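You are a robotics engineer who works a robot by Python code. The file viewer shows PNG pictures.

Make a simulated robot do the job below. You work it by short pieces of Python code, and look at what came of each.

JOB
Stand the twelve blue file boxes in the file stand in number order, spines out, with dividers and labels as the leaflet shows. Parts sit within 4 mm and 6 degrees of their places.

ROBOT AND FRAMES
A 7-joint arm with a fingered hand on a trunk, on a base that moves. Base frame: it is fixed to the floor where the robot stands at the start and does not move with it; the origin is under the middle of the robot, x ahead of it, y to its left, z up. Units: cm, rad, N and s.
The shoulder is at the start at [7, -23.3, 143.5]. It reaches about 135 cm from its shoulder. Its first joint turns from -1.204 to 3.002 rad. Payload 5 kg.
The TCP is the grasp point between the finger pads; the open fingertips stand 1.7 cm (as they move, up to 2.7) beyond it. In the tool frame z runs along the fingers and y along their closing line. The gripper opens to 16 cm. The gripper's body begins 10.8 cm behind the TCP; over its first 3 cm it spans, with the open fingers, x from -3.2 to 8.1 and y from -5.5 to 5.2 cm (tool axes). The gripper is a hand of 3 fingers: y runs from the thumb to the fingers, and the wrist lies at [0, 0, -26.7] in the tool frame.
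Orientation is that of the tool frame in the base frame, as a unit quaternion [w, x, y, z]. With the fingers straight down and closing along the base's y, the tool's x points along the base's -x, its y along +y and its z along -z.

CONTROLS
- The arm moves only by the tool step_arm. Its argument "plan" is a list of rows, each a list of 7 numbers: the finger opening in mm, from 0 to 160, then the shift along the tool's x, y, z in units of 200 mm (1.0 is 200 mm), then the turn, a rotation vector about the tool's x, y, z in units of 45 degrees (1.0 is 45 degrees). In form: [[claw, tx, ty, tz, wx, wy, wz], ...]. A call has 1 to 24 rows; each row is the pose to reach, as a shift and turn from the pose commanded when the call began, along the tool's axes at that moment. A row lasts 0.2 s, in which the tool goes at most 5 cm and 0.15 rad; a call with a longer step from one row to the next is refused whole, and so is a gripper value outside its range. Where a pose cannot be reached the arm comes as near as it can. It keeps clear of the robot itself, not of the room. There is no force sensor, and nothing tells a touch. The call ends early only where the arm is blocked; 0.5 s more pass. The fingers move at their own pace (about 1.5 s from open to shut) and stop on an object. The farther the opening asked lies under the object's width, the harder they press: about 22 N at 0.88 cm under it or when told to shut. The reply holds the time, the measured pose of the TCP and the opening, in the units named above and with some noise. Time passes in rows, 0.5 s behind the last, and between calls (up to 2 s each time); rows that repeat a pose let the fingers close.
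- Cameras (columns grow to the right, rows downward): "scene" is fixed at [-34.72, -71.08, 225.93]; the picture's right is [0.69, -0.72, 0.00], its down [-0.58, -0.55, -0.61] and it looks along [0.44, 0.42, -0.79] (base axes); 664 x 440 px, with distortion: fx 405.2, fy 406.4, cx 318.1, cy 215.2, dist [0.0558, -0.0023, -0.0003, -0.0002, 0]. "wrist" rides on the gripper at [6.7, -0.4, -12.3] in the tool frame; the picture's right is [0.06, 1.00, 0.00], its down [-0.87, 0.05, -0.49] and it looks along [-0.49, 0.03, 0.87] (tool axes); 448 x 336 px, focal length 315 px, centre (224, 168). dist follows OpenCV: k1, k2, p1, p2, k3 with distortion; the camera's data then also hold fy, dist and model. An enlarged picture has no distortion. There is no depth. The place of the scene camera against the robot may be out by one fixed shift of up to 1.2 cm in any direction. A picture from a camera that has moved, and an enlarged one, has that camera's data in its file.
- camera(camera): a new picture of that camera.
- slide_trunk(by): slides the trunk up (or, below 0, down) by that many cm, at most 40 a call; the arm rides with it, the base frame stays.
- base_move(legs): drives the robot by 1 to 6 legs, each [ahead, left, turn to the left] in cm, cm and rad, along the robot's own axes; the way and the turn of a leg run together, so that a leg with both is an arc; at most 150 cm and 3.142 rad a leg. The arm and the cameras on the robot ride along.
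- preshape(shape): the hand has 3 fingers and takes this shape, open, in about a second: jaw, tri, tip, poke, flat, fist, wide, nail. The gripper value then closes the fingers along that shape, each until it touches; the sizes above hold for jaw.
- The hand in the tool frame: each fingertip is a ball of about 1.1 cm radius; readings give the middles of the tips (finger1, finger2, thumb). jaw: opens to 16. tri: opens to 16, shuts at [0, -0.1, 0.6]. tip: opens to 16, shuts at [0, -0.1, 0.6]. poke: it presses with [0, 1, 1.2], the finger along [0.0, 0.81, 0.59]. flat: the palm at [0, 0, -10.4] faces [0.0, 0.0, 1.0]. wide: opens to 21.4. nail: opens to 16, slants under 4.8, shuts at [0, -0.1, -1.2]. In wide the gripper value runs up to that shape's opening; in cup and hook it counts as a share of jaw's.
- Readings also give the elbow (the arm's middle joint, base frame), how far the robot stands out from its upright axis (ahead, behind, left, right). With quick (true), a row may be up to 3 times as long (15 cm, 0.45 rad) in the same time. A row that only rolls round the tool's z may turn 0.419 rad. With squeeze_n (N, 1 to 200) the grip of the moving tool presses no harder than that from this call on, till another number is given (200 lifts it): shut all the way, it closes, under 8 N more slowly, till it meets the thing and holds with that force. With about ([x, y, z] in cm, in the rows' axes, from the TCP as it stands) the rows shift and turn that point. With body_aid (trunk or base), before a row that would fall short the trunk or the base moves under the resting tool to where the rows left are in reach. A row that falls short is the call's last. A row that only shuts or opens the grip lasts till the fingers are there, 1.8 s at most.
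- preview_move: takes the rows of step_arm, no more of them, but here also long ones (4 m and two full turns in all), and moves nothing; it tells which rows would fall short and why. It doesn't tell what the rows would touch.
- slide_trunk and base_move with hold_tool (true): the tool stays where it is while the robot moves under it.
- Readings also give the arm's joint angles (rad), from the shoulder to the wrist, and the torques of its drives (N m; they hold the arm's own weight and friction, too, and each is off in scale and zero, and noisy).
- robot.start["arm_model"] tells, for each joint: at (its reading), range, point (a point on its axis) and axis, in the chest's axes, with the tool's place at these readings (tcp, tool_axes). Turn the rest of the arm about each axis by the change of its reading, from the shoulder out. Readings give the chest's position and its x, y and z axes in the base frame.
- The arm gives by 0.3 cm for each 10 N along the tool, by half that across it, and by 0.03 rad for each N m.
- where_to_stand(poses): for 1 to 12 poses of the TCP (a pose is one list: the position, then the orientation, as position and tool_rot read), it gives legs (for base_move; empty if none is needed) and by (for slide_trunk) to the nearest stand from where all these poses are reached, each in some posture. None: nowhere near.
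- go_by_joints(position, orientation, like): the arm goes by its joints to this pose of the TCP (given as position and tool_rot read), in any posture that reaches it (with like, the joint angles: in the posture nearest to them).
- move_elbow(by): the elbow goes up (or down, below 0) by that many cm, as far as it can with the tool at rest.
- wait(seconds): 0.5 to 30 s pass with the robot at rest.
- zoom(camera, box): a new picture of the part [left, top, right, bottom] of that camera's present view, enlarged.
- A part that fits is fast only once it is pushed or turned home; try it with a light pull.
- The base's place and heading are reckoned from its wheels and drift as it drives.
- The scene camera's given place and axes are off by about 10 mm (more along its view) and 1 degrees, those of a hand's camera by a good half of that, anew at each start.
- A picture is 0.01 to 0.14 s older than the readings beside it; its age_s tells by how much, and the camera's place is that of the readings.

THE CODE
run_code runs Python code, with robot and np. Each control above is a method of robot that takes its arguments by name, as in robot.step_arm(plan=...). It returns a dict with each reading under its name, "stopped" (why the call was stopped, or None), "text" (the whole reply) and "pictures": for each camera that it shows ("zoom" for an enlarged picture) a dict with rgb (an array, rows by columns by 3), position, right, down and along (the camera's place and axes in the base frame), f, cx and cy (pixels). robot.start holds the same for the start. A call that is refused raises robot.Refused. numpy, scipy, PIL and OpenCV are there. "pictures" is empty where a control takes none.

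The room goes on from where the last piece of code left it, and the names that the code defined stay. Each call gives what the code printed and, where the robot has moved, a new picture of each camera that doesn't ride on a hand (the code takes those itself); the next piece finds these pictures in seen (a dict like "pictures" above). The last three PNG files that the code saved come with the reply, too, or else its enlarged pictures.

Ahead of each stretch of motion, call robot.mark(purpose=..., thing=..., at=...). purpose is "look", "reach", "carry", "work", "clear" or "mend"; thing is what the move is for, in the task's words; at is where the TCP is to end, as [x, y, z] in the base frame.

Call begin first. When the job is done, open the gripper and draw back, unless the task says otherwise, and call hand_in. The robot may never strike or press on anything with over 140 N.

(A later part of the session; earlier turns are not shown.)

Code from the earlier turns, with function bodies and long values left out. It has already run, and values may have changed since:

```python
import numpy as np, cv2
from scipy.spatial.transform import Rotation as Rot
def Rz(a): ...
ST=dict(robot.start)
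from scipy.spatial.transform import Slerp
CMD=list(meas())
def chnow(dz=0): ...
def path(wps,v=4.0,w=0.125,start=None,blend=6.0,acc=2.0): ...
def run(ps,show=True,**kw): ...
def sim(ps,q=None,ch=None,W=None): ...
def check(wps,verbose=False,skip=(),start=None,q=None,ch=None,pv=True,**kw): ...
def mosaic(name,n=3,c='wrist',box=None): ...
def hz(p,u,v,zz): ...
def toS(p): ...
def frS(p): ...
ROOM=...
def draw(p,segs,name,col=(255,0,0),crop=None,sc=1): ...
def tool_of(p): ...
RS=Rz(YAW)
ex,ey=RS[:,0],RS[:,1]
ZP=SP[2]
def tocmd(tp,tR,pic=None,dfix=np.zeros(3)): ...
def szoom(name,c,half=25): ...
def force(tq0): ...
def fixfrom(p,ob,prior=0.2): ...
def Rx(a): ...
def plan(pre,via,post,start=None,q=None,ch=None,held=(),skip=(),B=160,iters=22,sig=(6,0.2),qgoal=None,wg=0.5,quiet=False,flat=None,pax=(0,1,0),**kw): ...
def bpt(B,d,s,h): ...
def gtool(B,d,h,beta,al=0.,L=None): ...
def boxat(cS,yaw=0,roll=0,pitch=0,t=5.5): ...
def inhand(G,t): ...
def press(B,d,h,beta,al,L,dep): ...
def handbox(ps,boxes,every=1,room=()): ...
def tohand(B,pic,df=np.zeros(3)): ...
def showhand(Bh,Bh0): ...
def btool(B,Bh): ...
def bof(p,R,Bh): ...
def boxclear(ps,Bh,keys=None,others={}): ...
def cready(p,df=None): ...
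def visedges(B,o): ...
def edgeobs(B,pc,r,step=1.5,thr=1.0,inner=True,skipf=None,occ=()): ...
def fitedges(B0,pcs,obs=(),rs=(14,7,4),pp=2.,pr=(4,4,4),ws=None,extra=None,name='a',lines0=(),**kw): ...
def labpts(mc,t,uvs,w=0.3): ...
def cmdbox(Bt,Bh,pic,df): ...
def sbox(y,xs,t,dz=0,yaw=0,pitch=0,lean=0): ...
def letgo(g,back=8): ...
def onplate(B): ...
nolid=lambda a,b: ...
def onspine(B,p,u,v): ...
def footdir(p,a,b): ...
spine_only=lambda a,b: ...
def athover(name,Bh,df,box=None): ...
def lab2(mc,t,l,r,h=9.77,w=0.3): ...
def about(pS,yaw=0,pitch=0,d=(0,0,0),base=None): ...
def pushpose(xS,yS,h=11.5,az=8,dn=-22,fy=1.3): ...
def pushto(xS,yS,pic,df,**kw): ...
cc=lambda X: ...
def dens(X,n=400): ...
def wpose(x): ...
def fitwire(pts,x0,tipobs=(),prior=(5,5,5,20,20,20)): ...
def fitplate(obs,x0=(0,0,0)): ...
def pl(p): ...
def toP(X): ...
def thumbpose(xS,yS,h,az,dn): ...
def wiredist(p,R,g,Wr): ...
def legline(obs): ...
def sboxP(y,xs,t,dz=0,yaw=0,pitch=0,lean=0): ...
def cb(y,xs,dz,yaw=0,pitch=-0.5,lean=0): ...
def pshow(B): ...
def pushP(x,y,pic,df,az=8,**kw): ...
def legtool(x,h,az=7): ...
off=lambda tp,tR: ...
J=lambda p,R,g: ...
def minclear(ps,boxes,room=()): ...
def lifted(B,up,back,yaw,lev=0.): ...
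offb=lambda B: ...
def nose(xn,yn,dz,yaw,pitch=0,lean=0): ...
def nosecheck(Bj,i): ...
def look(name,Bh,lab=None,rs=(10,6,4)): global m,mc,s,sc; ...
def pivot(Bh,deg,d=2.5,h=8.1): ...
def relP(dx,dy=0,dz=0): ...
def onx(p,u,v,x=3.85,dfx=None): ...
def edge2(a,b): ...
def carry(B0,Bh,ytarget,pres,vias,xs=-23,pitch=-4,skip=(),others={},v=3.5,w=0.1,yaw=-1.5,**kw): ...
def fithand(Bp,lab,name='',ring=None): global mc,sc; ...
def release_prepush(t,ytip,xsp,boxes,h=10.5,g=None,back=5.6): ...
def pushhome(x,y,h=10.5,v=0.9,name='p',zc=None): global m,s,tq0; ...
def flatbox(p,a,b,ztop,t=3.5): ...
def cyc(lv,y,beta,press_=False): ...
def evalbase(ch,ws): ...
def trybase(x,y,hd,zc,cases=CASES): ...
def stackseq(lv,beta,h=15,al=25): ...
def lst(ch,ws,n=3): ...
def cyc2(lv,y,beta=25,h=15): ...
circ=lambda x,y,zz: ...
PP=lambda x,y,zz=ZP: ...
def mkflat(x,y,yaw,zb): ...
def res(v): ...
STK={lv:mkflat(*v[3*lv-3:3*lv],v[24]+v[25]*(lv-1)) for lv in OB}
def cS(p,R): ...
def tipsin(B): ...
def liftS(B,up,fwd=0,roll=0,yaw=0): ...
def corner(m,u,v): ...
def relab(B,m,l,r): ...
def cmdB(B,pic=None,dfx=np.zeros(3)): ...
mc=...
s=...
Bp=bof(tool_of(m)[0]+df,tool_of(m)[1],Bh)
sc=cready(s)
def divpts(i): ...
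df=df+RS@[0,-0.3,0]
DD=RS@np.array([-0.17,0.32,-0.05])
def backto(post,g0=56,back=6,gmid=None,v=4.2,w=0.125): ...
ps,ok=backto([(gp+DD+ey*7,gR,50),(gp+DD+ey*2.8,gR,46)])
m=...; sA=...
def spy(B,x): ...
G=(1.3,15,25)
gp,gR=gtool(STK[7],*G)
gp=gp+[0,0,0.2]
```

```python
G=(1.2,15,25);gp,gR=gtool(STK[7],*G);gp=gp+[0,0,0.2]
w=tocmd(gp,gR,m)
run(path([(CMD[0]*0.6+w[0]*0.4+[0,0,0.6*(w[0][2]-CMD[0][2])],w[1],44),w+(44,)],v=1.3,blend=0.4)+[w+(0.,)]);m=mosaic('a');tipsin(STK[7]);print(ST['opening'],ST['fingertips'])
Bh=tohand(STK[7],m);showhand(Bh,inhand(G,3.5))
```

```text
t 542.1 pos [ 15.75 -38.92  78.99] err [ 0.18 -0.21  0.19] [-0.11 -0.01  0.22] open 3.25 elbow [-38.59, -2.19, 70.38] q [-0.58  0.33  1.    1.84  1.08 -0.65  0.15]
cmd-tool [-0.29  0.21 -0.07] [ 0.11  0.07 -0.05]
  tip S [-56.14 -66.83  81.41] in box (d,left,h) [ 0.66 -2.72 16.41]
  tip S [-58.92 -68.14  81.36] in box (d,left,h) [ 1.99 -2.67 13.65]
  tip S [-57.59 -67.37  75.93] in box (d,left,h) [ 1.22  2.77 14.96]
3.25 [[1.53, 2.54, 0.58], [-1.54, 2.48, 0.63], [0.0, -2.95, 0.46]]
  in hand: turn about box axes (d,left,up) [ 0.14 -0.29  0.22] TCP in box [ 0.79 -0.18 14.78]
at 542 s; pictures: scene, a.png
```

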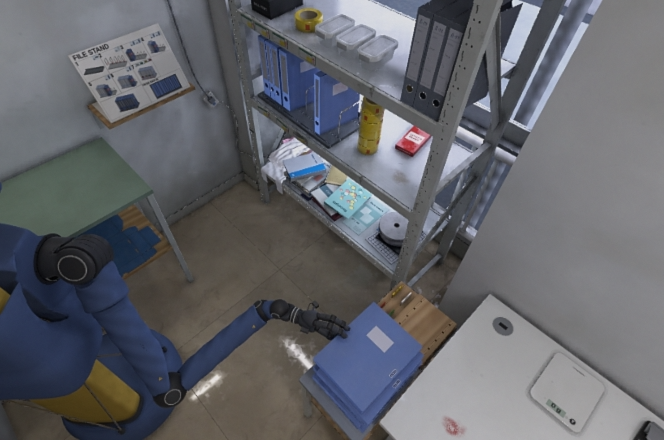

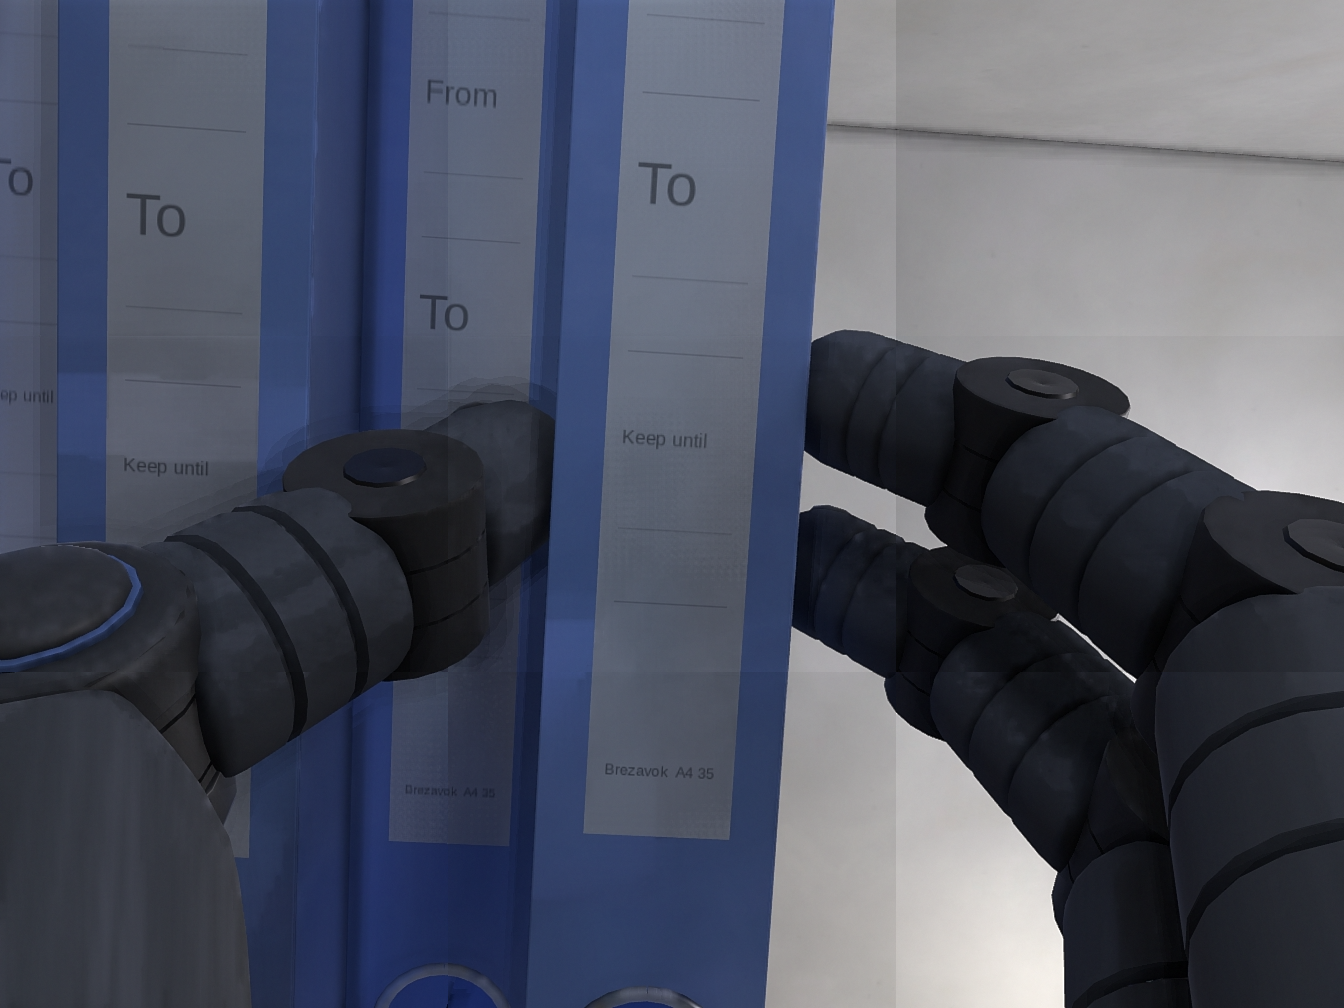

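```python
def testlift(B,name,yP):
    global m,s,Bp,mc,sc
    Bl=liftS(B,3.5,1.0,-4)
    ps,qe,ok=check([cmdB(Bl)+(0,)],v=1.3,w=0.05,skip=('stack','stool'))
    robot.mark(purpose='carry',thing='file box '+name,at=list(map(float,btool(sboxP(yP,3,3.5),Bh)[0])))
    if ok:
        run(ps);print(ST['fingertips']);m=mosaic('a');s=szoom('zS',bpt(Bl,10,0,16),60)
        Bp=bof(*tool_of(m),Bh);mc=cready(m);sc=cready(s,-RS@np.array([0,-0.15,0]))
        Bj=fitedges(Bp,[mc,sc],rs=(20,8,4),name='',pr=(8,3,3));showhand(tohand(Bj,m),Bh)
testlift(STK[7],'A-08',19.5)
```

```text
rows 5 min self 11.6 margin 0.34 err 0.000 clr 40 desk 14 qend [-0.57  0.35  0.98  1.86  1.12 -0.61  0.08]
every row is in reach
t 543.9 pos [ 15.99 -38.01  82.32] err [ 0.33 -0.31  0.11] [ 0.29 -0.05  0.32] open 3.19 elbow [-38.94, -2.77, 70.8] q [-0.58  0.34  0.99  1.88  1.12 -0.62  0.08]
[[1.53, 2.54, 0.58], [-1.48, 2.44, 0.56], [0.03, -2.69, 0.35]]
edges 87 within 2px 84 pts [] sd [0.05 0.05 0.04] [0.6  0.15 0.16]
  flat: spine corner (cover) [-72.32 -64.82  84.15] open corner [-72.91 -88.46  84.22] centre [-56.65 -77.04  82.16] yaw -1.4 rise d/h 0.2 -1.0
  in hand: turn about box axes (d,left,up) [-0.99  1.07  3.49] TCP in box [ 0.81 -0.1  14.6 ]
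at 544 s; pictures: scene, a.png, zS.png
```

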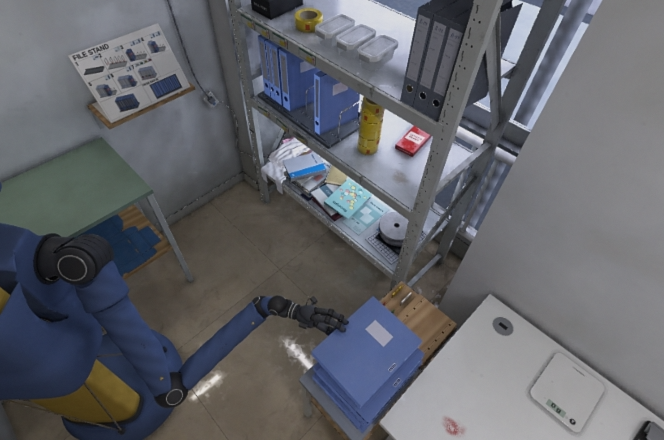

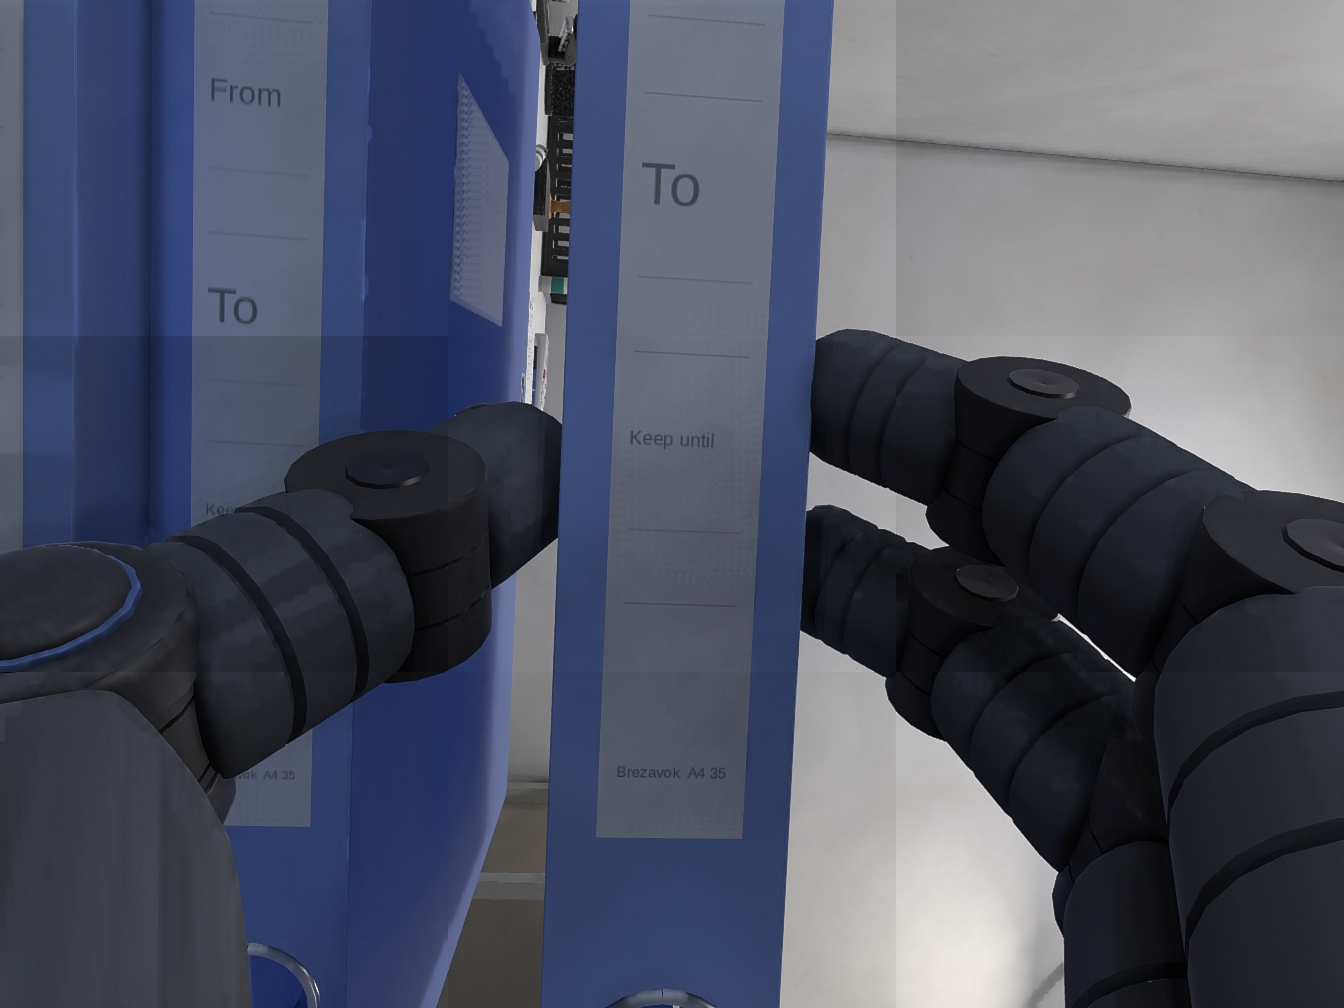

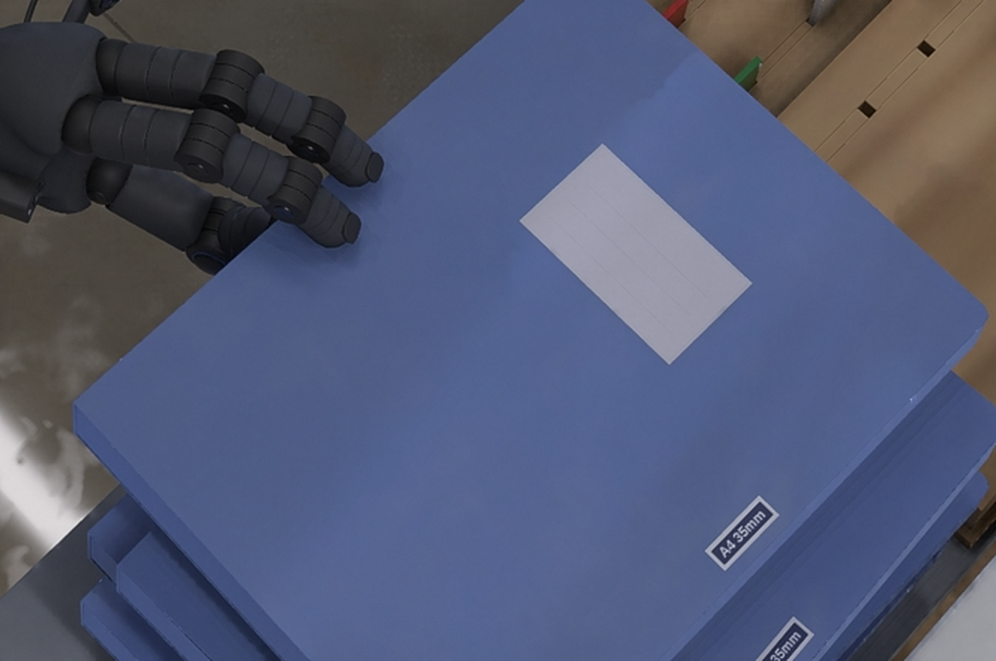

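```python
ROOM['stack']=([-74.5,-94,0],[-40.4,-66,77.1])
def vias(B):
    zc=toS(B[0])[2];return [boxat([-37,-42,0.45*zc+59],-38,50,t=3.5)]
ps,ok=carry(Bp,Bh,18.7,[liftS(Bp,3,5)],vias(STK[7]),xs=-23,pitch=-6.5,yaw=0.5,v=3.4,w=0.095)
if ok:
    run(ps);print(ST['fingertips']);Bh=pivot(Bh,7,1.2,15);m,s,Bp=athover('h08',Bh,df)
```

```text
cost 2.1 margin 0.23 self 11.8 clr 2.7 err 0.0 qend [ 0.31  0.49  0.09  1.8   0.7  -0.2   1.54]
  via [-46. -27. 102.] az -35 dn -17 y_z 0.71
rows 31 min self 11.8 margin 0.23 err 0.000 clr 13 stack 14 qend [ 0.31  0.47  0.1   1.81  0.68 -0.19  1.53]
every row is in reach
[(3.0, 'upper', 28), (3.8, 'b10', 27), (4.1, 'plate', 25), (4.2, 'mid', 24), (6.4, 'stack', 0)]
t 551.9 pos [ 57.46  43.73 109.54] err [-0.01 -0.32  0.2 ] [-0.24 -0.    0.25] open 3.14 elbow [-1.03, 23.01, 68.81] q [ 0.3   0.48  0.1   1.83  0.68 -0.2   1.53]
[[1.4, 2.41, 0.58], [-1.55, 2.25, 0.52], [-0.04, -2.73, 0.37]]
  upright: spine foot [-24.6   18.9   95.08] back foot [-0.96 18.59 94.9 ] yaw -0.75 nose-down 0.43 lean-left 0.27
at 552 s; pictures: scene, h08.png, zA.png
```

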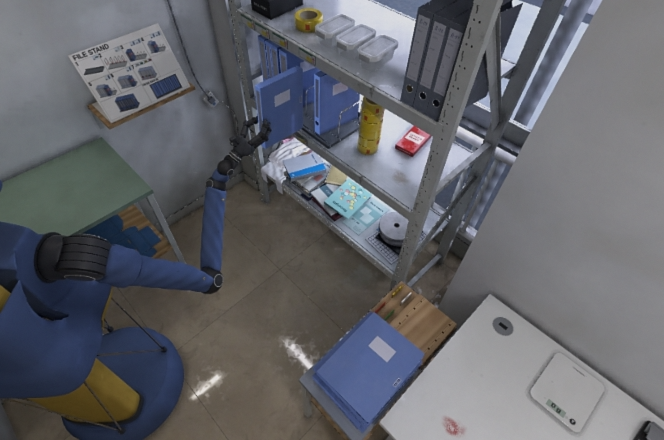

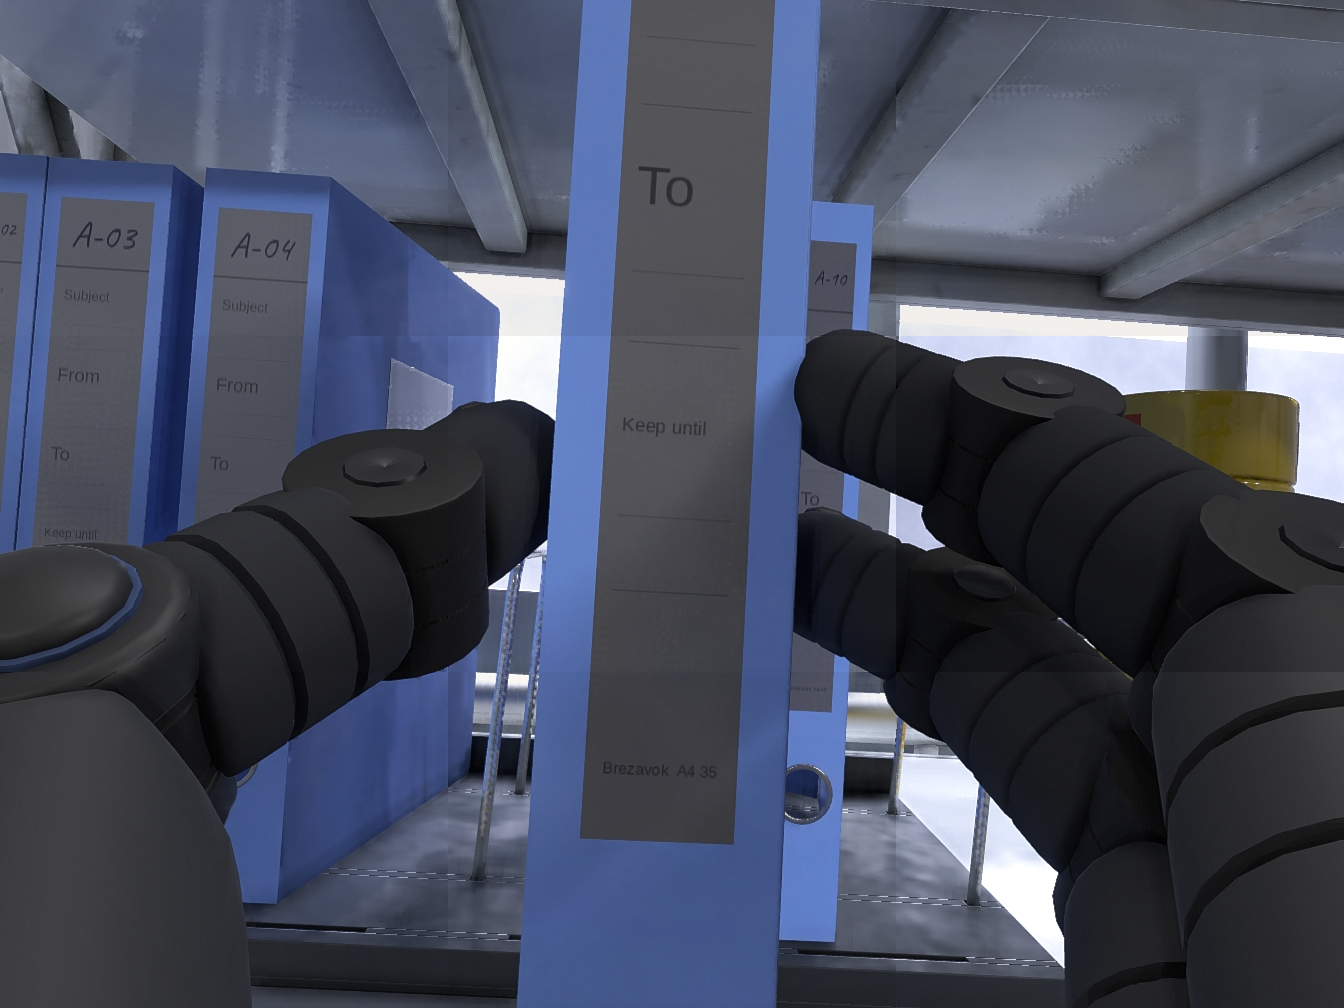

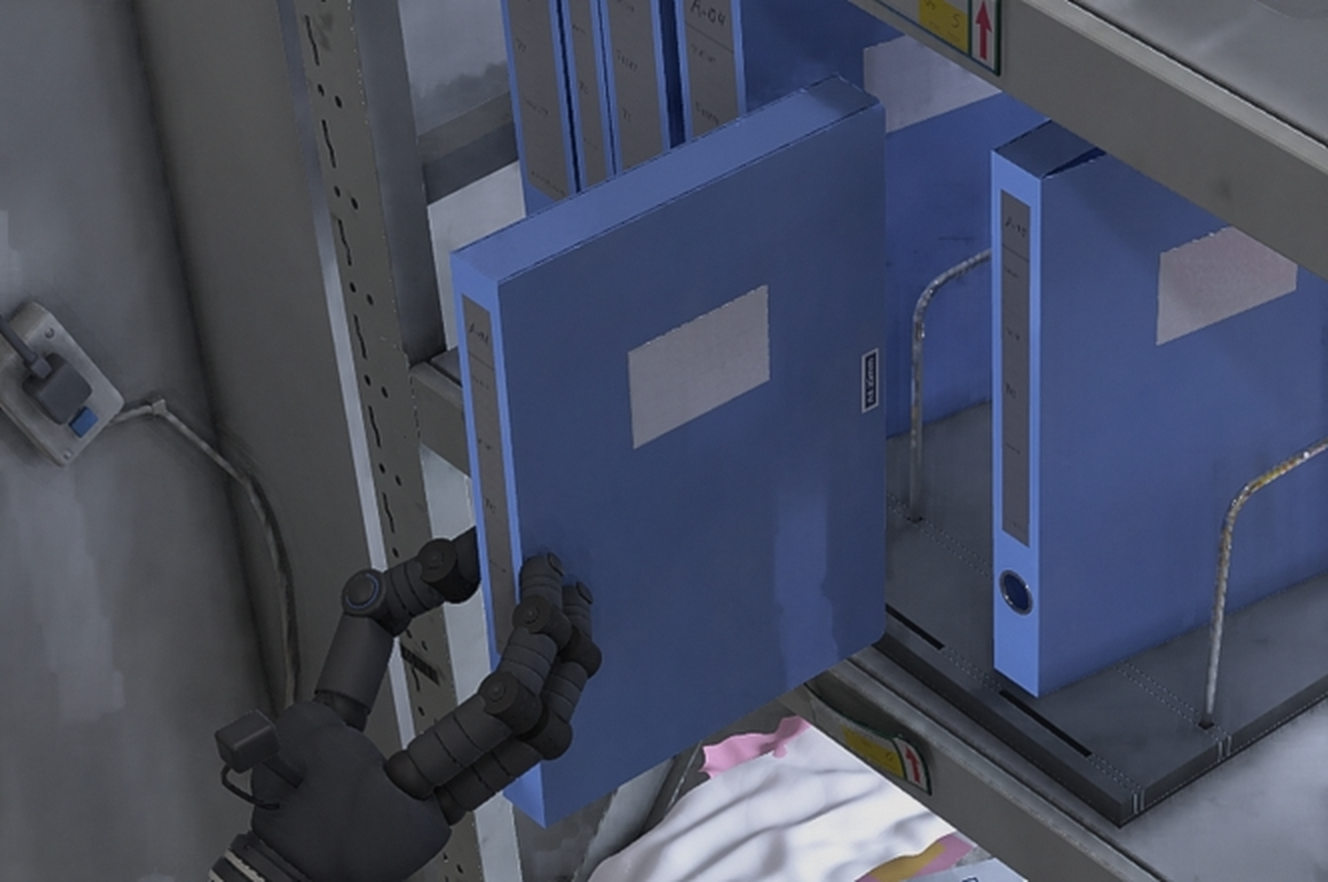

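```python
ob=[(PP(7.9,25.5),479,879),(PP(22.9,25.5),521,794),(PP(7.9,1.5),973,903),(PP(22.9,1.5),892,812),(PP(1.5,7.5+3.57),803,953),(PP(1.5,7.5-3.57),966,960)]
df3=fixfrom(m,ob,prior=1.0);print(RS.T@df)
dfk=df;df=df3;Bp=bof(tool_of(m)[0]+df,tool_of(m)[1],Bh)
Bj=fithand(Bp,(corner(m,580,837),corner(m,734,844)),'');Bh2=tohand(Bj,m,df);showhand(Bh2,Bh)
for f in ST['fingertips']:print(Bh2[1].T@(f-Bh2[0]))
print('A-10 spine edges',onx(m,834,941,2.75),onx(m,873,205,2.75),'A-04',onx(m,276,903,3.85),onx(m,330,178,3.85),onx(m,206,168,3.85))
```

```text
fix [-0.46 -0.17  0.2 ] [ 1.5 -0.8 -0.1 -1.6 -0.5  1.   0.   0.9 -3.2 -0.7  2.3  0.9]
[-0.25 -0.35  0.28]
edges 17 within 2px 16 pts [-0.5 -0.1  0.3  0.1] sd [0.3  0.04 0.05] [0.18 1.12 1.75]
  upright: spine foot [-25.24  19.06  95.14] back foot [-1.61 18.83 94.21] yaw -0.56 nose-down 2.26 lean-left 0.37
edges 78 within 2px 73 pts [] sd [0.14 0.18 0.17] [0.22 0.22 0.25]
  upright: spine foot [-25.09  18.77  95.01] back foot [-1.46 18.73 94.15] yaw -0.12 nose-down 2.09 lean-left -0.41
edges 92 within 2px 66 pts [ 0.7 -0.   0.1  0.4] sd [0.07 0.04 0.03] [0.16 0.2  0.22]
  upright: spine foot [-25.1   19.08  95.05] back foot [-1.48 18.72 93.86] yaw -0.85 nose-down 2.90 lean-left 0.15
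  plate frame: spine foot [-25.54  18.21  95.05] back foot [-1.92 18.51 93.86] yaw 0.72 nose-down 2.90 lean-left 0.15
  in hand: turn about box axes (d,left,up) [ 0.13  2.48 -0.09] TCP in box [ 0.46 -0.13 14.7 ]
[ 0.15 -2.53 16.2 ]
[ 1.75 -2.39 13.72]
[ 0.79  2.6  14.87]
A-10 spine edges [ 9.37 91.99] [  9.5  124.22] A-04 [33.71 91.94] [ 33.73 124.05] [ 39.22 124.09]
at 552 s; pictures: none, as the robot has not moved
```

```python
Bh=Bh2;SK=('b1','plate','d2','d1','d3','d4','d5','b10')
wps=[cb(18.6,-20,2.0,-0.3,0.3)+(0,),cb(18.7,-4,1.2,-0.3,0.3)+(0,),cb(18.75,2.9,0.8,-0.3,0.3)+(0,)]
ps,qe,ok=check(wps,v=2.6,w=0.06,blend=2,skip=SK)
print(boxclear([(p+df+tool_of(m)[0]-CMD[0],R,g) for p,R,g in ps],Bh))
if ok:
    tq0=np.array(ST['joint torques']);run(ps);df=dfk;Bj=look('a',Bh)
```

```text
rows 13 min self 13.6 margin 0.72 err 0.000 clr 6 mid 14 qend [0.78 0.54 0.06 0.93 0.52 0.25 1.79]
every row is in reach
[(0.6, 'plate', 11), (2.1, 'mid', 11), (2.4, 'd4', 8), (2.9, 'b10', 11), (4.0, 'd3', 11)]
t 555.6 pos [ 85.05  41.27 107.28] err [-0.07 -0.11  0.18] [-0.1  -0.12  0.13] open 3.13 elbow [14.02, 32.39, 82.95] q [0.76 0.54 0.08 0.98 0.51 0.22 1.76]
  upright: spine foot [ 3.51 18.7  92.77] back foot [27.14 17.8  92.56] yaw -2.18 nose-down 0.53 lean-left -0.22
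edges 61 within 2px 59 pts [] sd [0.09 0.04 0.1 ] [0.14 0.25 1.37]
  upright: spine foot [ 3.29 18.69 92.52] back foot [26.94 18.39 92.46] yaw -0.74 nose-down 0.16 lean-left 0.09
  plate frame: spine foot [ 2.85 18.61 92.52] back foot [26.5  18.95 92.46] yaw 0.83 nose-down 0.16 lean-left 0.09
  right nose corner [array([26.52, 17.2 , 92.46]), array([ 26.56,  17.22, 107.46])] left [array([26.47, 20.7 , 92.45]), array([ 26.56,  20.75, 124.45])]
  in hand: turn about box axes (d,left,up) [-0.31 -0.36  1.44] TCP in box [ 0.76 -0.21 14.95]
at 556 s; pictures: scene, a.png, zA.png
```

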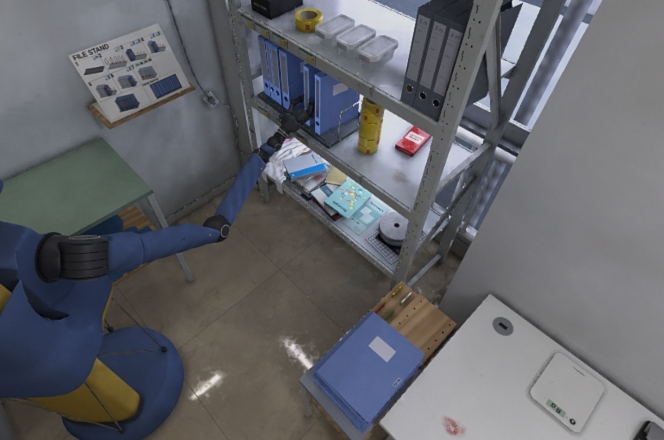

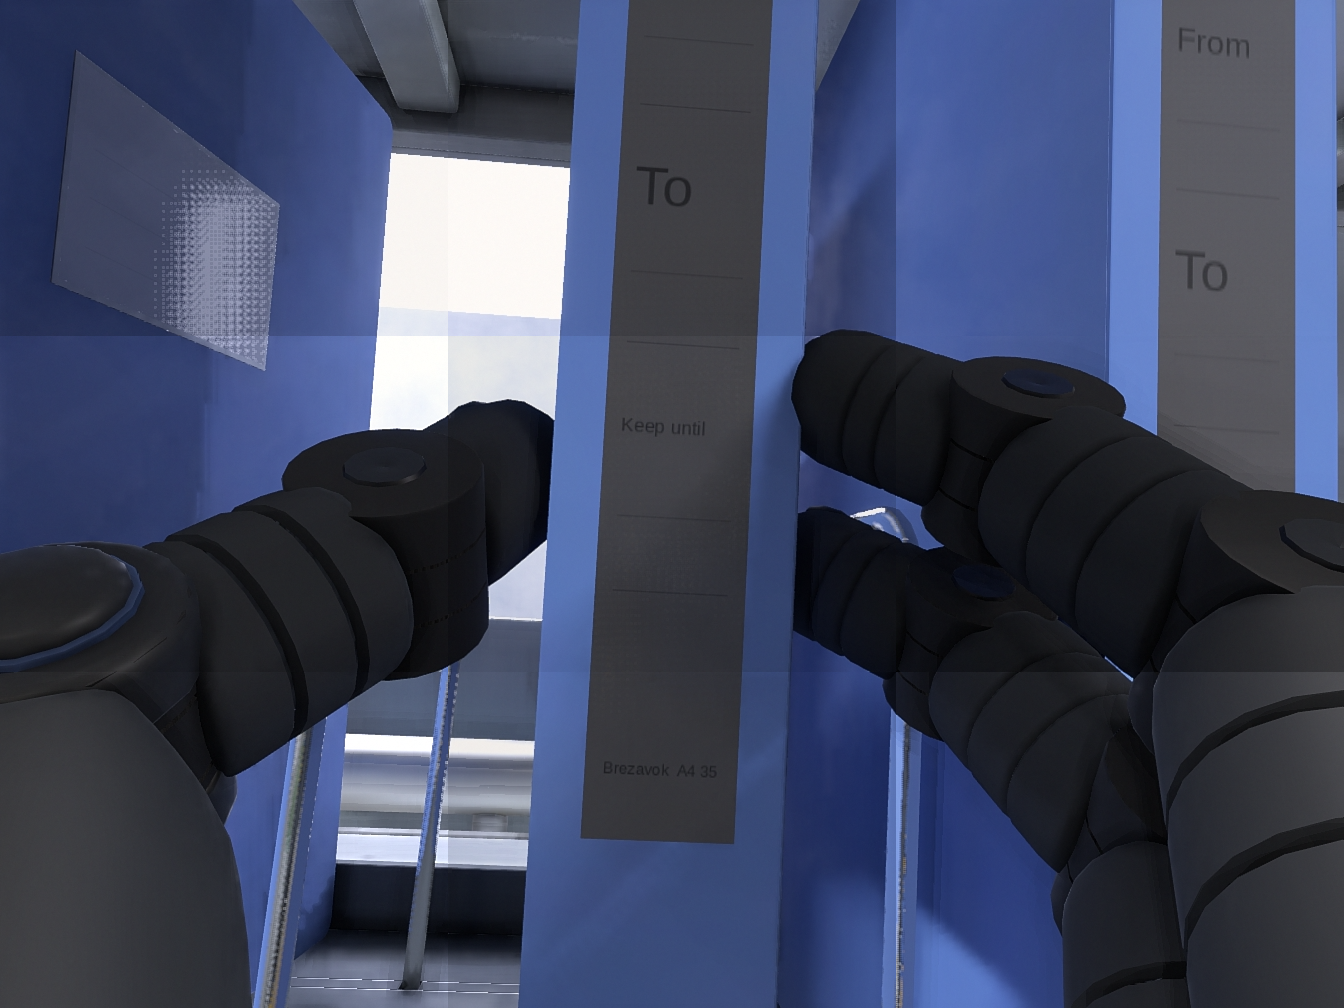

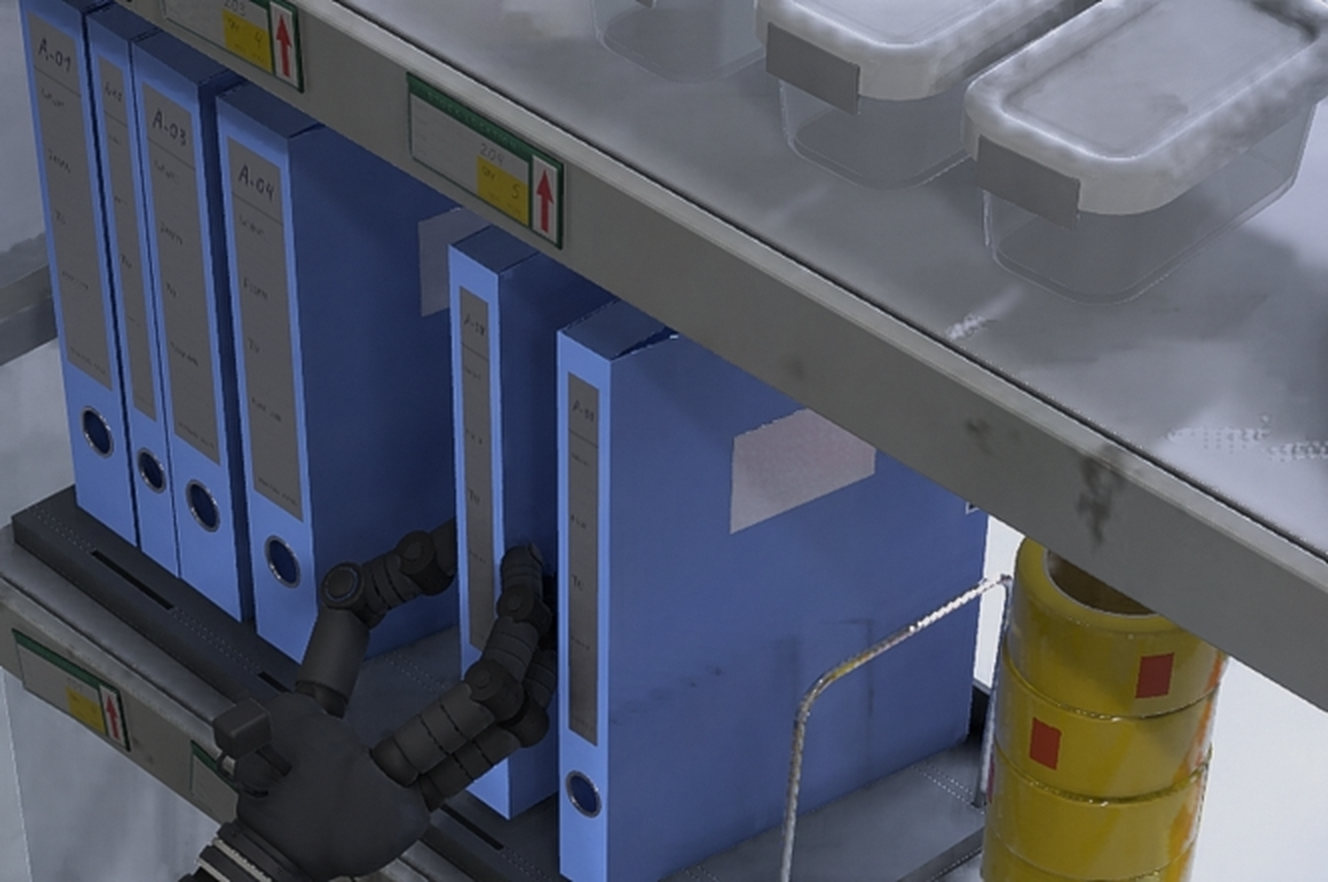

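```python
BX={'10':sboxP(11.2,2.75,3.5)}
print(onx(m,411,987,22.9))
tq0=np.array(ST['joint torques'])
w=relP(0.1,0.05,-0.8);run(path([(w[0],Rz(np.radians(-0.4))@w[1])],v=0.7));print(force(tq0));Bj=look('a',Bh)
pT,RT_=tool_of(m)
for g in(31,42,46,52):minclear([(pT+df,RT_,g)],BX)
```

```text
[25.5  91.94]
t 556.6 pos [ 85.2   41.13 106.46] err [-0.03 -0.29  0.16] [-0.1  -0.12  0.53] open 3.13 elbow [13.82, 32.74, 82.59] q [0.76 0.53 0.08 0.96 0.51 0.24 1.76]
[-2.39 -0.43 -1.55]
  upright: spine foot [ 3.59 18.73 92.08] back foot [27.22 17.87 91.96] yaw -2.09 nose-down 0.28 lean-left -0.34
edges 64 within 2px 61 pts [] sd [0.09 0.04 0.1 ] [0.14 0.24 1.33]
  upright: spine foot [ 3.36 18.73 91.79] back foot [27.   18.29 91.75] yaw -1.05 nose-down 0.10 lean-left -0.05
  plate frame: spine foot [ 2.91 18.64 91.79] back foot [26.56 18.86 91.75] yaw 0.52 nose-down 0.10 lean-left -0.05
  right nose corner [array([26.58, 17.11, 91.75]), array([ 26.6 ,  17.1 , 106.75])] left [array([26.54, 20.61, 91.76]), array([ 26.6 ,  20.58, 123.76])]
  in hand: turn about box axes (d,left,up) [-0.29 -0.18  1.04] TCP in box [ 0.73 -0.2  14.99]
{'10': (-0.3, 0, 11)}
{'10': (-0.7, 0, 10)}
{'10': (-0.9, 0, 10)}
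{'10': (-1.1, 0, 10)}
at 557 s; pictures: scene, a.png, zA.png
```

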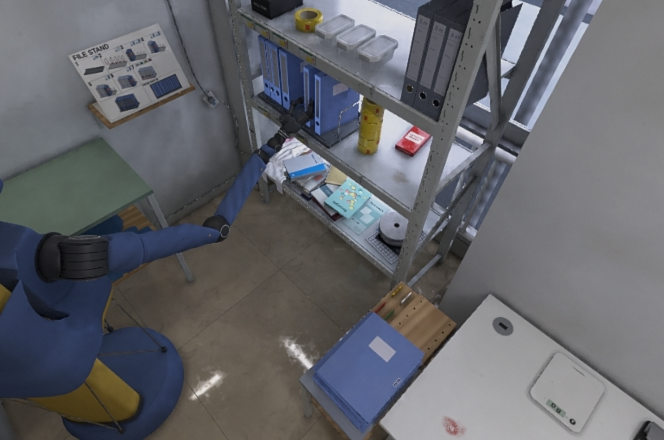

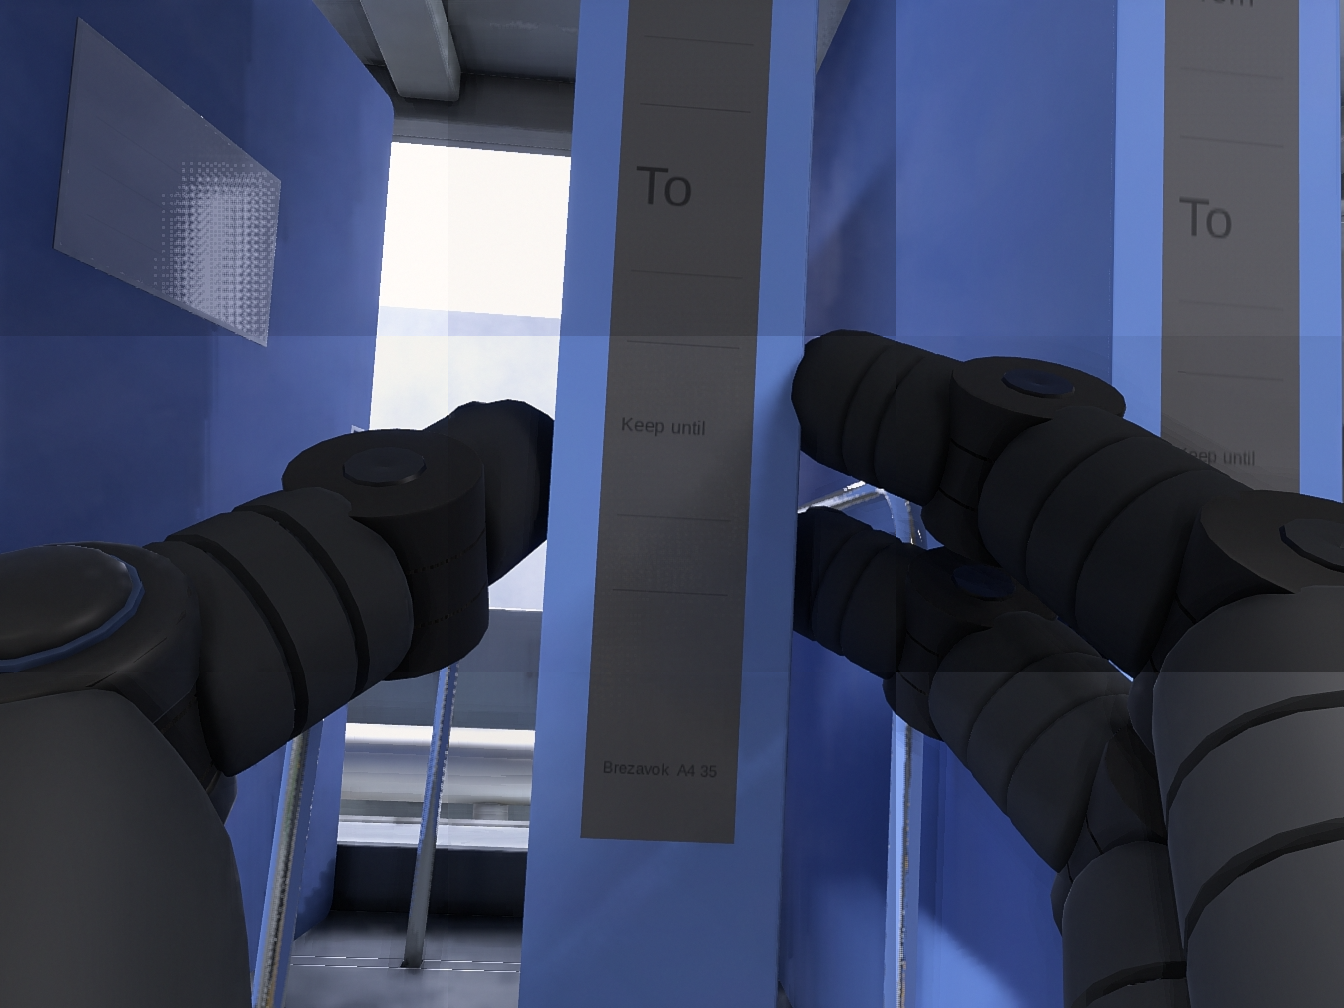

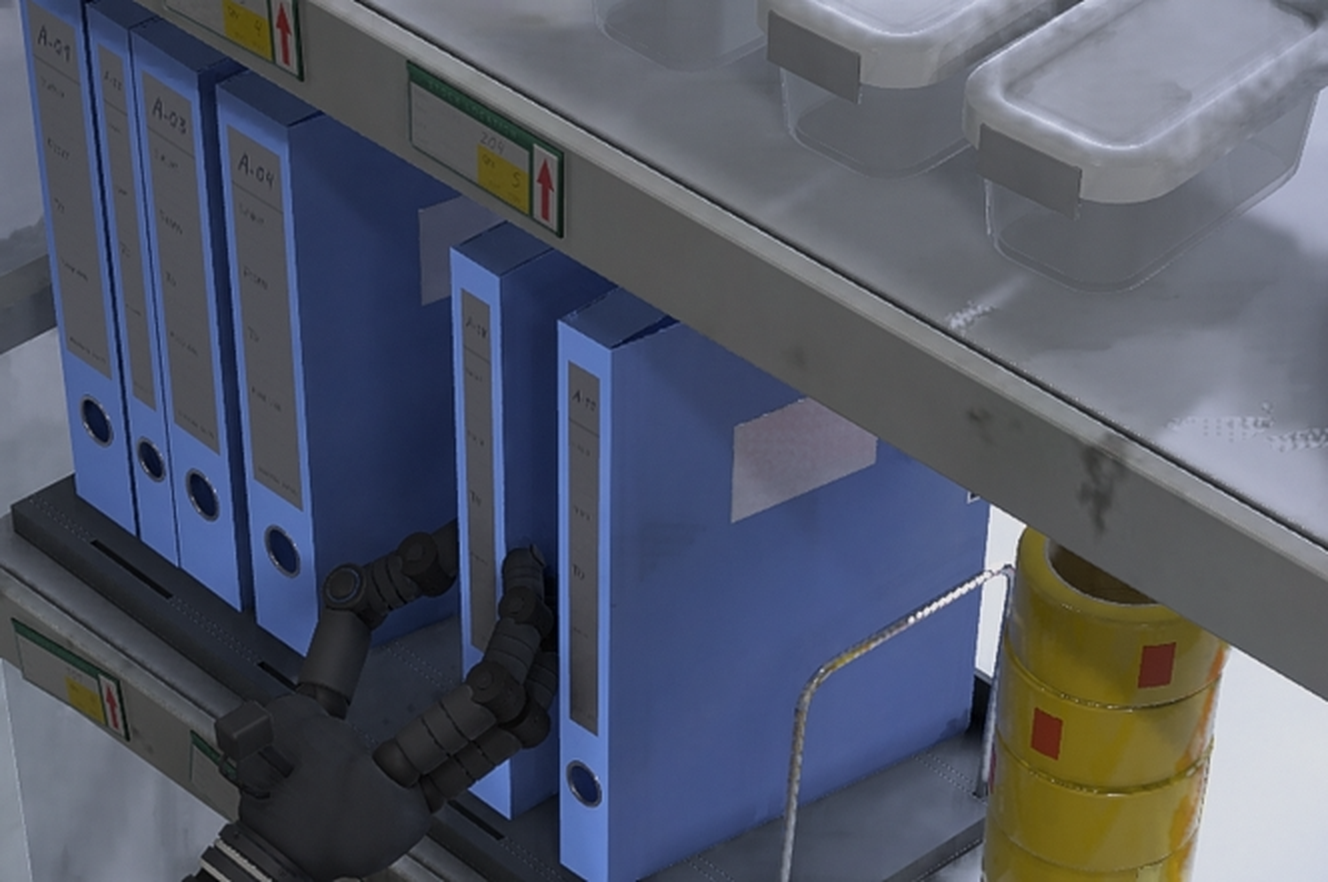

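```python
ROOM['b08']=([2.9,13,92],[27,21,124.2])
robot.mark(purpose='clear',thing='file box A-08',at=list(map(float,relP(-6)[0])))
run([relP(-0.1,0.15)+(39.,)],show=False)
B0=STK[6];PD=(4.3,15,25,31)
def pr(B,dep,PD):p,R=press(B,*PD,18.2,dep);return p+DD,R,160
def backto(post,pre,gmid,v=4.2,w=0.125,dx=10,**kw):
    a=pre[-1];b=post[0];sl=Slerp([0,1],Rot.from_matrix([a[1],b[1]]))
    vp=(a[0]+b[0])/2-ex*dx
    wps,qe,c=plan(pre,[(vp,sl(0.5).as_matrix(),gmid)],post,cl=4.5,sig=(4,0.12),sc=10.5,iters=25,skip=('b08','b10','b1','b11','b05','b07','plate'),**kw)
    ps,qe,ok=check(wps,v=v,w=w,blend=2.5);return ps,ok
a=pr(B0,-2.2,PD)
ps,ok=backto([(a[0]+ey*6,a[1],160),a,pr(B0,-0.4,PD)],[relP(-3,0.1,0)+(39,),relP(-7,0.1,0.3)+(45,)],130)
minclear([(p-DD,R,g) for p,R,g in ps],{k:STK[k] for k in(6,5,3,1)},('mid','postR','stool'))
handbox([(p-DD,R,g) for p,R,g in ps[-5:]],{k:STK[k] for k in(6,5,3,1)},room=('stool',))
```

```text
cost 2.8 margin 0.21 self 11.6 clr 1.2 err 0.0 qend [-0.87  0.33  1.19  1.91  0.05 -1.22  1.14]
  via [-30. -27.  85.] az -21 dn 11 y_z 0.64
rows 32 min self 11.6 margin 0.24 err 0.000 clr 6 mid 14 qend [-0.86  0.33  1.19  1.91  0.06 -1.22  1.13]
every row is in reach
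{6: (0.4, 31, 8), 5: (3.6, 30, 19), 3: (1.0, 30, 16), 1: (2.8, 31, 16), 'mid': (4.0, 0, 32), 'postR': (31.3, 16, 0), 'stool': (2.7, 31, 16)}
0 [-58.7 -59.5  73.8] g 157 6 4.6(8) 5 6.8(8) 3 10.2(16) 1 11.9(16) stool 8.0(16) zmin 64.8
1 [-60.9 -62.6  72.9] g 160 6 2.5(8) 5 6.0(8) 3 7.0(16) 1 8.6(16) stool 5.3(16) zmin 63.7
2 [-61.5 -66.4  72.6] g 160 6 2.1(8) 5 5.0(18) 3 3.2(16) 1 5.5(16) stool 4.5(16) zmin 63.5
3 [-61.5 -68.6  71.9] g 160 6 1.4(0) 5 3.6(19) 3 1.0(16) 1 3.7(16) stool 3.7(16) zmin 62.7
4 [-61.5 -68.6  70.9] g 160 6 0.4(8) 5 4.0(8) 3 1.0(16) 1 2.8(16) stool 2.7(16) zmin 61.7
at 558 s; pictures: scene
```

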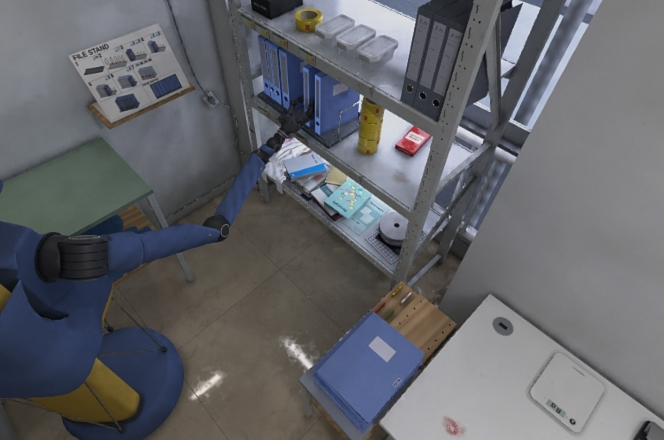

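```python
PD=(4.1,15,25,32)
def seqcheck(B0,PD,drag,ps,G=(2.0,15,25),yP=7):
    q=sim(ps,None,chnow())[-1][0];B=(B0[0]+ey*drag,B0[1],3.5);gp,gR=gtool(B,*G);Bh_=inhand(G,3.5)
    wps=[pr(B0,0.9,PD),pr(B,0.9,PD),pr(B,-1,PD),(gp+ey*1.5,gR,50),(gp,gR,46),btool(liftS(B,6,6,-4),Bh_),btool(vias(B)[0],Bh_),btool(sboxP(yP,-23,3.5,2.6,0,-6.5),Bh_),btool(sboxP(yP,0,3.5,0.5,0,-7),Bh_)]
    return check(wps,start=ps[-1][:2],q=q,verbose=True,skip=('stack','stool','b08','b10','b1','plate'),v=4,w=0.15,blend=1)
a=pr(B0,-2.2,PD)
ps,ok=backto([(a[0]+ey*6,a[1],160),a,pr(B0,-0.4,PD)],[relP(-3,0.1,0)+(39,),relP(-7,0.1,0.3)+(45,)],130,qgoal=np.array([-0.45,0.3,1.3,1.9,0.7,-1.2,0.1]),wg=0.5)
minclear([(p-DD,R,g) for p,R,g in ps],{k:STK[k] for k in(6,5,3,1)},('mid','postR','stool'))
_=seqcheck(B0,PD,6.2,ps)
```

```text
cost 2.9 margin 0.37 self 9.8 clr 1.5 err 0.1 qend [-0.44  0.23  1.35  1.91  0.42 -1.19  0.32]
  via [-23. -10.  95.] az -24 dn 2 y_z 0.34
rows 31 min self 9.8 margin 0.37 err 0.000 clr 6 mid 14 qend [-0.45  0.24  1.34  1.91  0.42 -1.19  0.33]
every row is in reach
{6: (0.4, 30, 0), 5: (3.8, 29, 19), 3: (1.4, 30, 16), 1: (3.2, 30, 16), 'mid': (4.0, 0, 32), 'postR': (35.4, 15, 0), 'stool': (2.9, 30, 16)}
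0 [ 12. -39.  70.] [-0.45  0.23  1.33  1.9   0.43 -1.18  0.33] e 0.00 self 9.6 elb [-39.   4.  66.] clr 36 desk 14
3 [ 13. -34.  72.] [-0.66  0.29  1.05  1.99  0.86 -1.18  0.3 ] e 0.00 self 10.8 elb [-43.  -3.  72.] clr 43 desk 14
6 [ 14. -35.  75.] [-0.71  0.35  0.83  1.86  1.2  -0.69  0.27] e 0.00 self 11.9 elb [-42.  -6.  74.] clr 44 desk 14
9 [ 16. -29.  82.] [-0.68  0.37  0.8   2.    1.3  -0.65  0.11] e 0.00 self 12.1 elb [-41.  -6.  74.] clr 49 desk 14
12 [ 22. -21.  86.] [-0.8   0.39  0.78  2.12  1.05 -0.63  0.6 ] e 0.00 self 12.7 elb [-43.  -9.  78.] clr 53 green 0
15 [ 28. -12.  90.] [-0.87  0.46  0.77  2.14  0.85 -0.45  1.07] e 0.00 self 14.0 elb [-42. -13.  81.] clr 54 green 0
18 [34. -3. 95.] [-0.77  0.54  0.72  2.15  0.8  -0.39  1.27] e 0.00 self 15.5 elb [-35. -12.  80.] clr 52 mid 14
21 [40.  6. 99.] [-0.58  0.63  0.61  2.14  0.79 -0.41  1.38] e 0.00 self 17.0 elb [-26.  -9.  77.] clr 47 mid 14
24 [ 46.  16. 102.] [-0.35  0.69  0.46  2.08  0.79 -0.4   1.5 ] e 0.00 self 18.0 elb [-17.  -4.  74.] clr 42 mid 14
27 [ 52.  25. 106.] [-0.08  0.71  0.29  1.97  0.77 -0.34  1.64] e 0.00 self 18.1 elb [-8.  3. 73.] clr 37 mid 14
30 [ 60.  32. 109.] [ 0.16  0.7   0.16  1.79  0.72 -0.24  1.79] e 0.00 self 17.7 elb [-1. 10. 74.] clr 30 mid 14
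33 [ 72.  31. 108.] [ 0.35  0.72  0.1   1.47  0.63 -0.11  1.91] e 0.00 self 18.1 elb [ 6. 14. 77.] clr 18 mid 14
36 [ 80.  30. 107.] [0.51 0.72 0.06 1.21 0.57 0.02 1.96] e 0.00 self 18.1 elb [10. 18. 80.] clr 10 mid 14
36 [ 80.  30. 107.] [0.51 0.72 0.06 1.21 0.57 0.02 1.96] e 0.00 self 18.1 elb [10. 18. 80.] clr 10 mid 14
rows 37 min self 9.5 margin 0.16 err 0.000 clr 10 mid 14 qend [0.51 0.72 0.06 1.21 0.57 0.02 1.96]
at 558 s; pictures: scene
```

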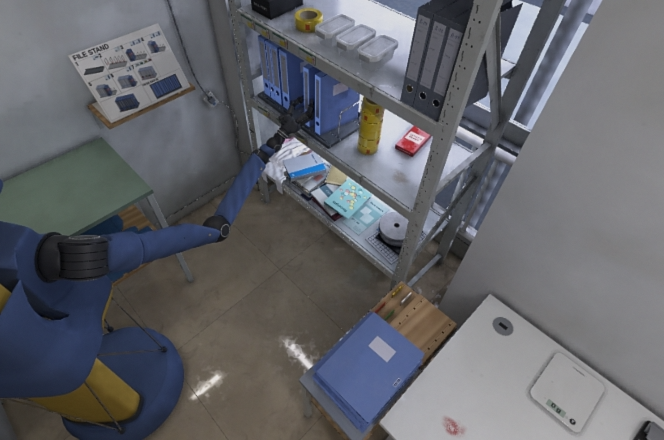

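```python
def runback(ps,thing,at):
    k=max(len(ps)-24,4);run(ps[:k],show=False)
    robot.mark(purpose='reach',thing=thing,at=list(map(float,at)));run(ps[k:])
def spines(ks):return [[bpt(STK[k],0,s_,h) for s_,h in((-1,0),(-1,32),(1,32),(1,0),(-1,0))] for k in ks]
if ok:
    runback(ps,'file box A-11',ps[-1][0]);m=mosaic('a');tq0=np.array(ST['joint torques']);tipsin(B0);draw(m,spines((6,5,4,3)),'a');sA=szoom('zA',frS([10,18,ZP+10]),45)
```

```text
t 565.4 pos [ 12.   -39.86  71.11] err [ 0.18 -0.23  0.17] [ 0.02 -0.29  0.06] open 15.8 elbow [-38.43, 4.22, 65.95] q [-0.45  0.23  1.35  1.92  0.43 -1.19  0.31]
cmd-tool [-0.27  0.12 -0.05] [0.03 0.36 0.07]
  tip S [-57.64 -72.06  78.43] in box (d,left,h) [ 3.19 -3.28 16.51]
  tip S [-60.39 -73.5   78.39] in box (d,left,h) [ 4.52 -3.25 13.71]
  tip S [-63.49 -64.13  62.96] in box (d,left,h) [-4.96 12.18 10.97]
at 565 s; pictures: scene, a.png, zA.png
```

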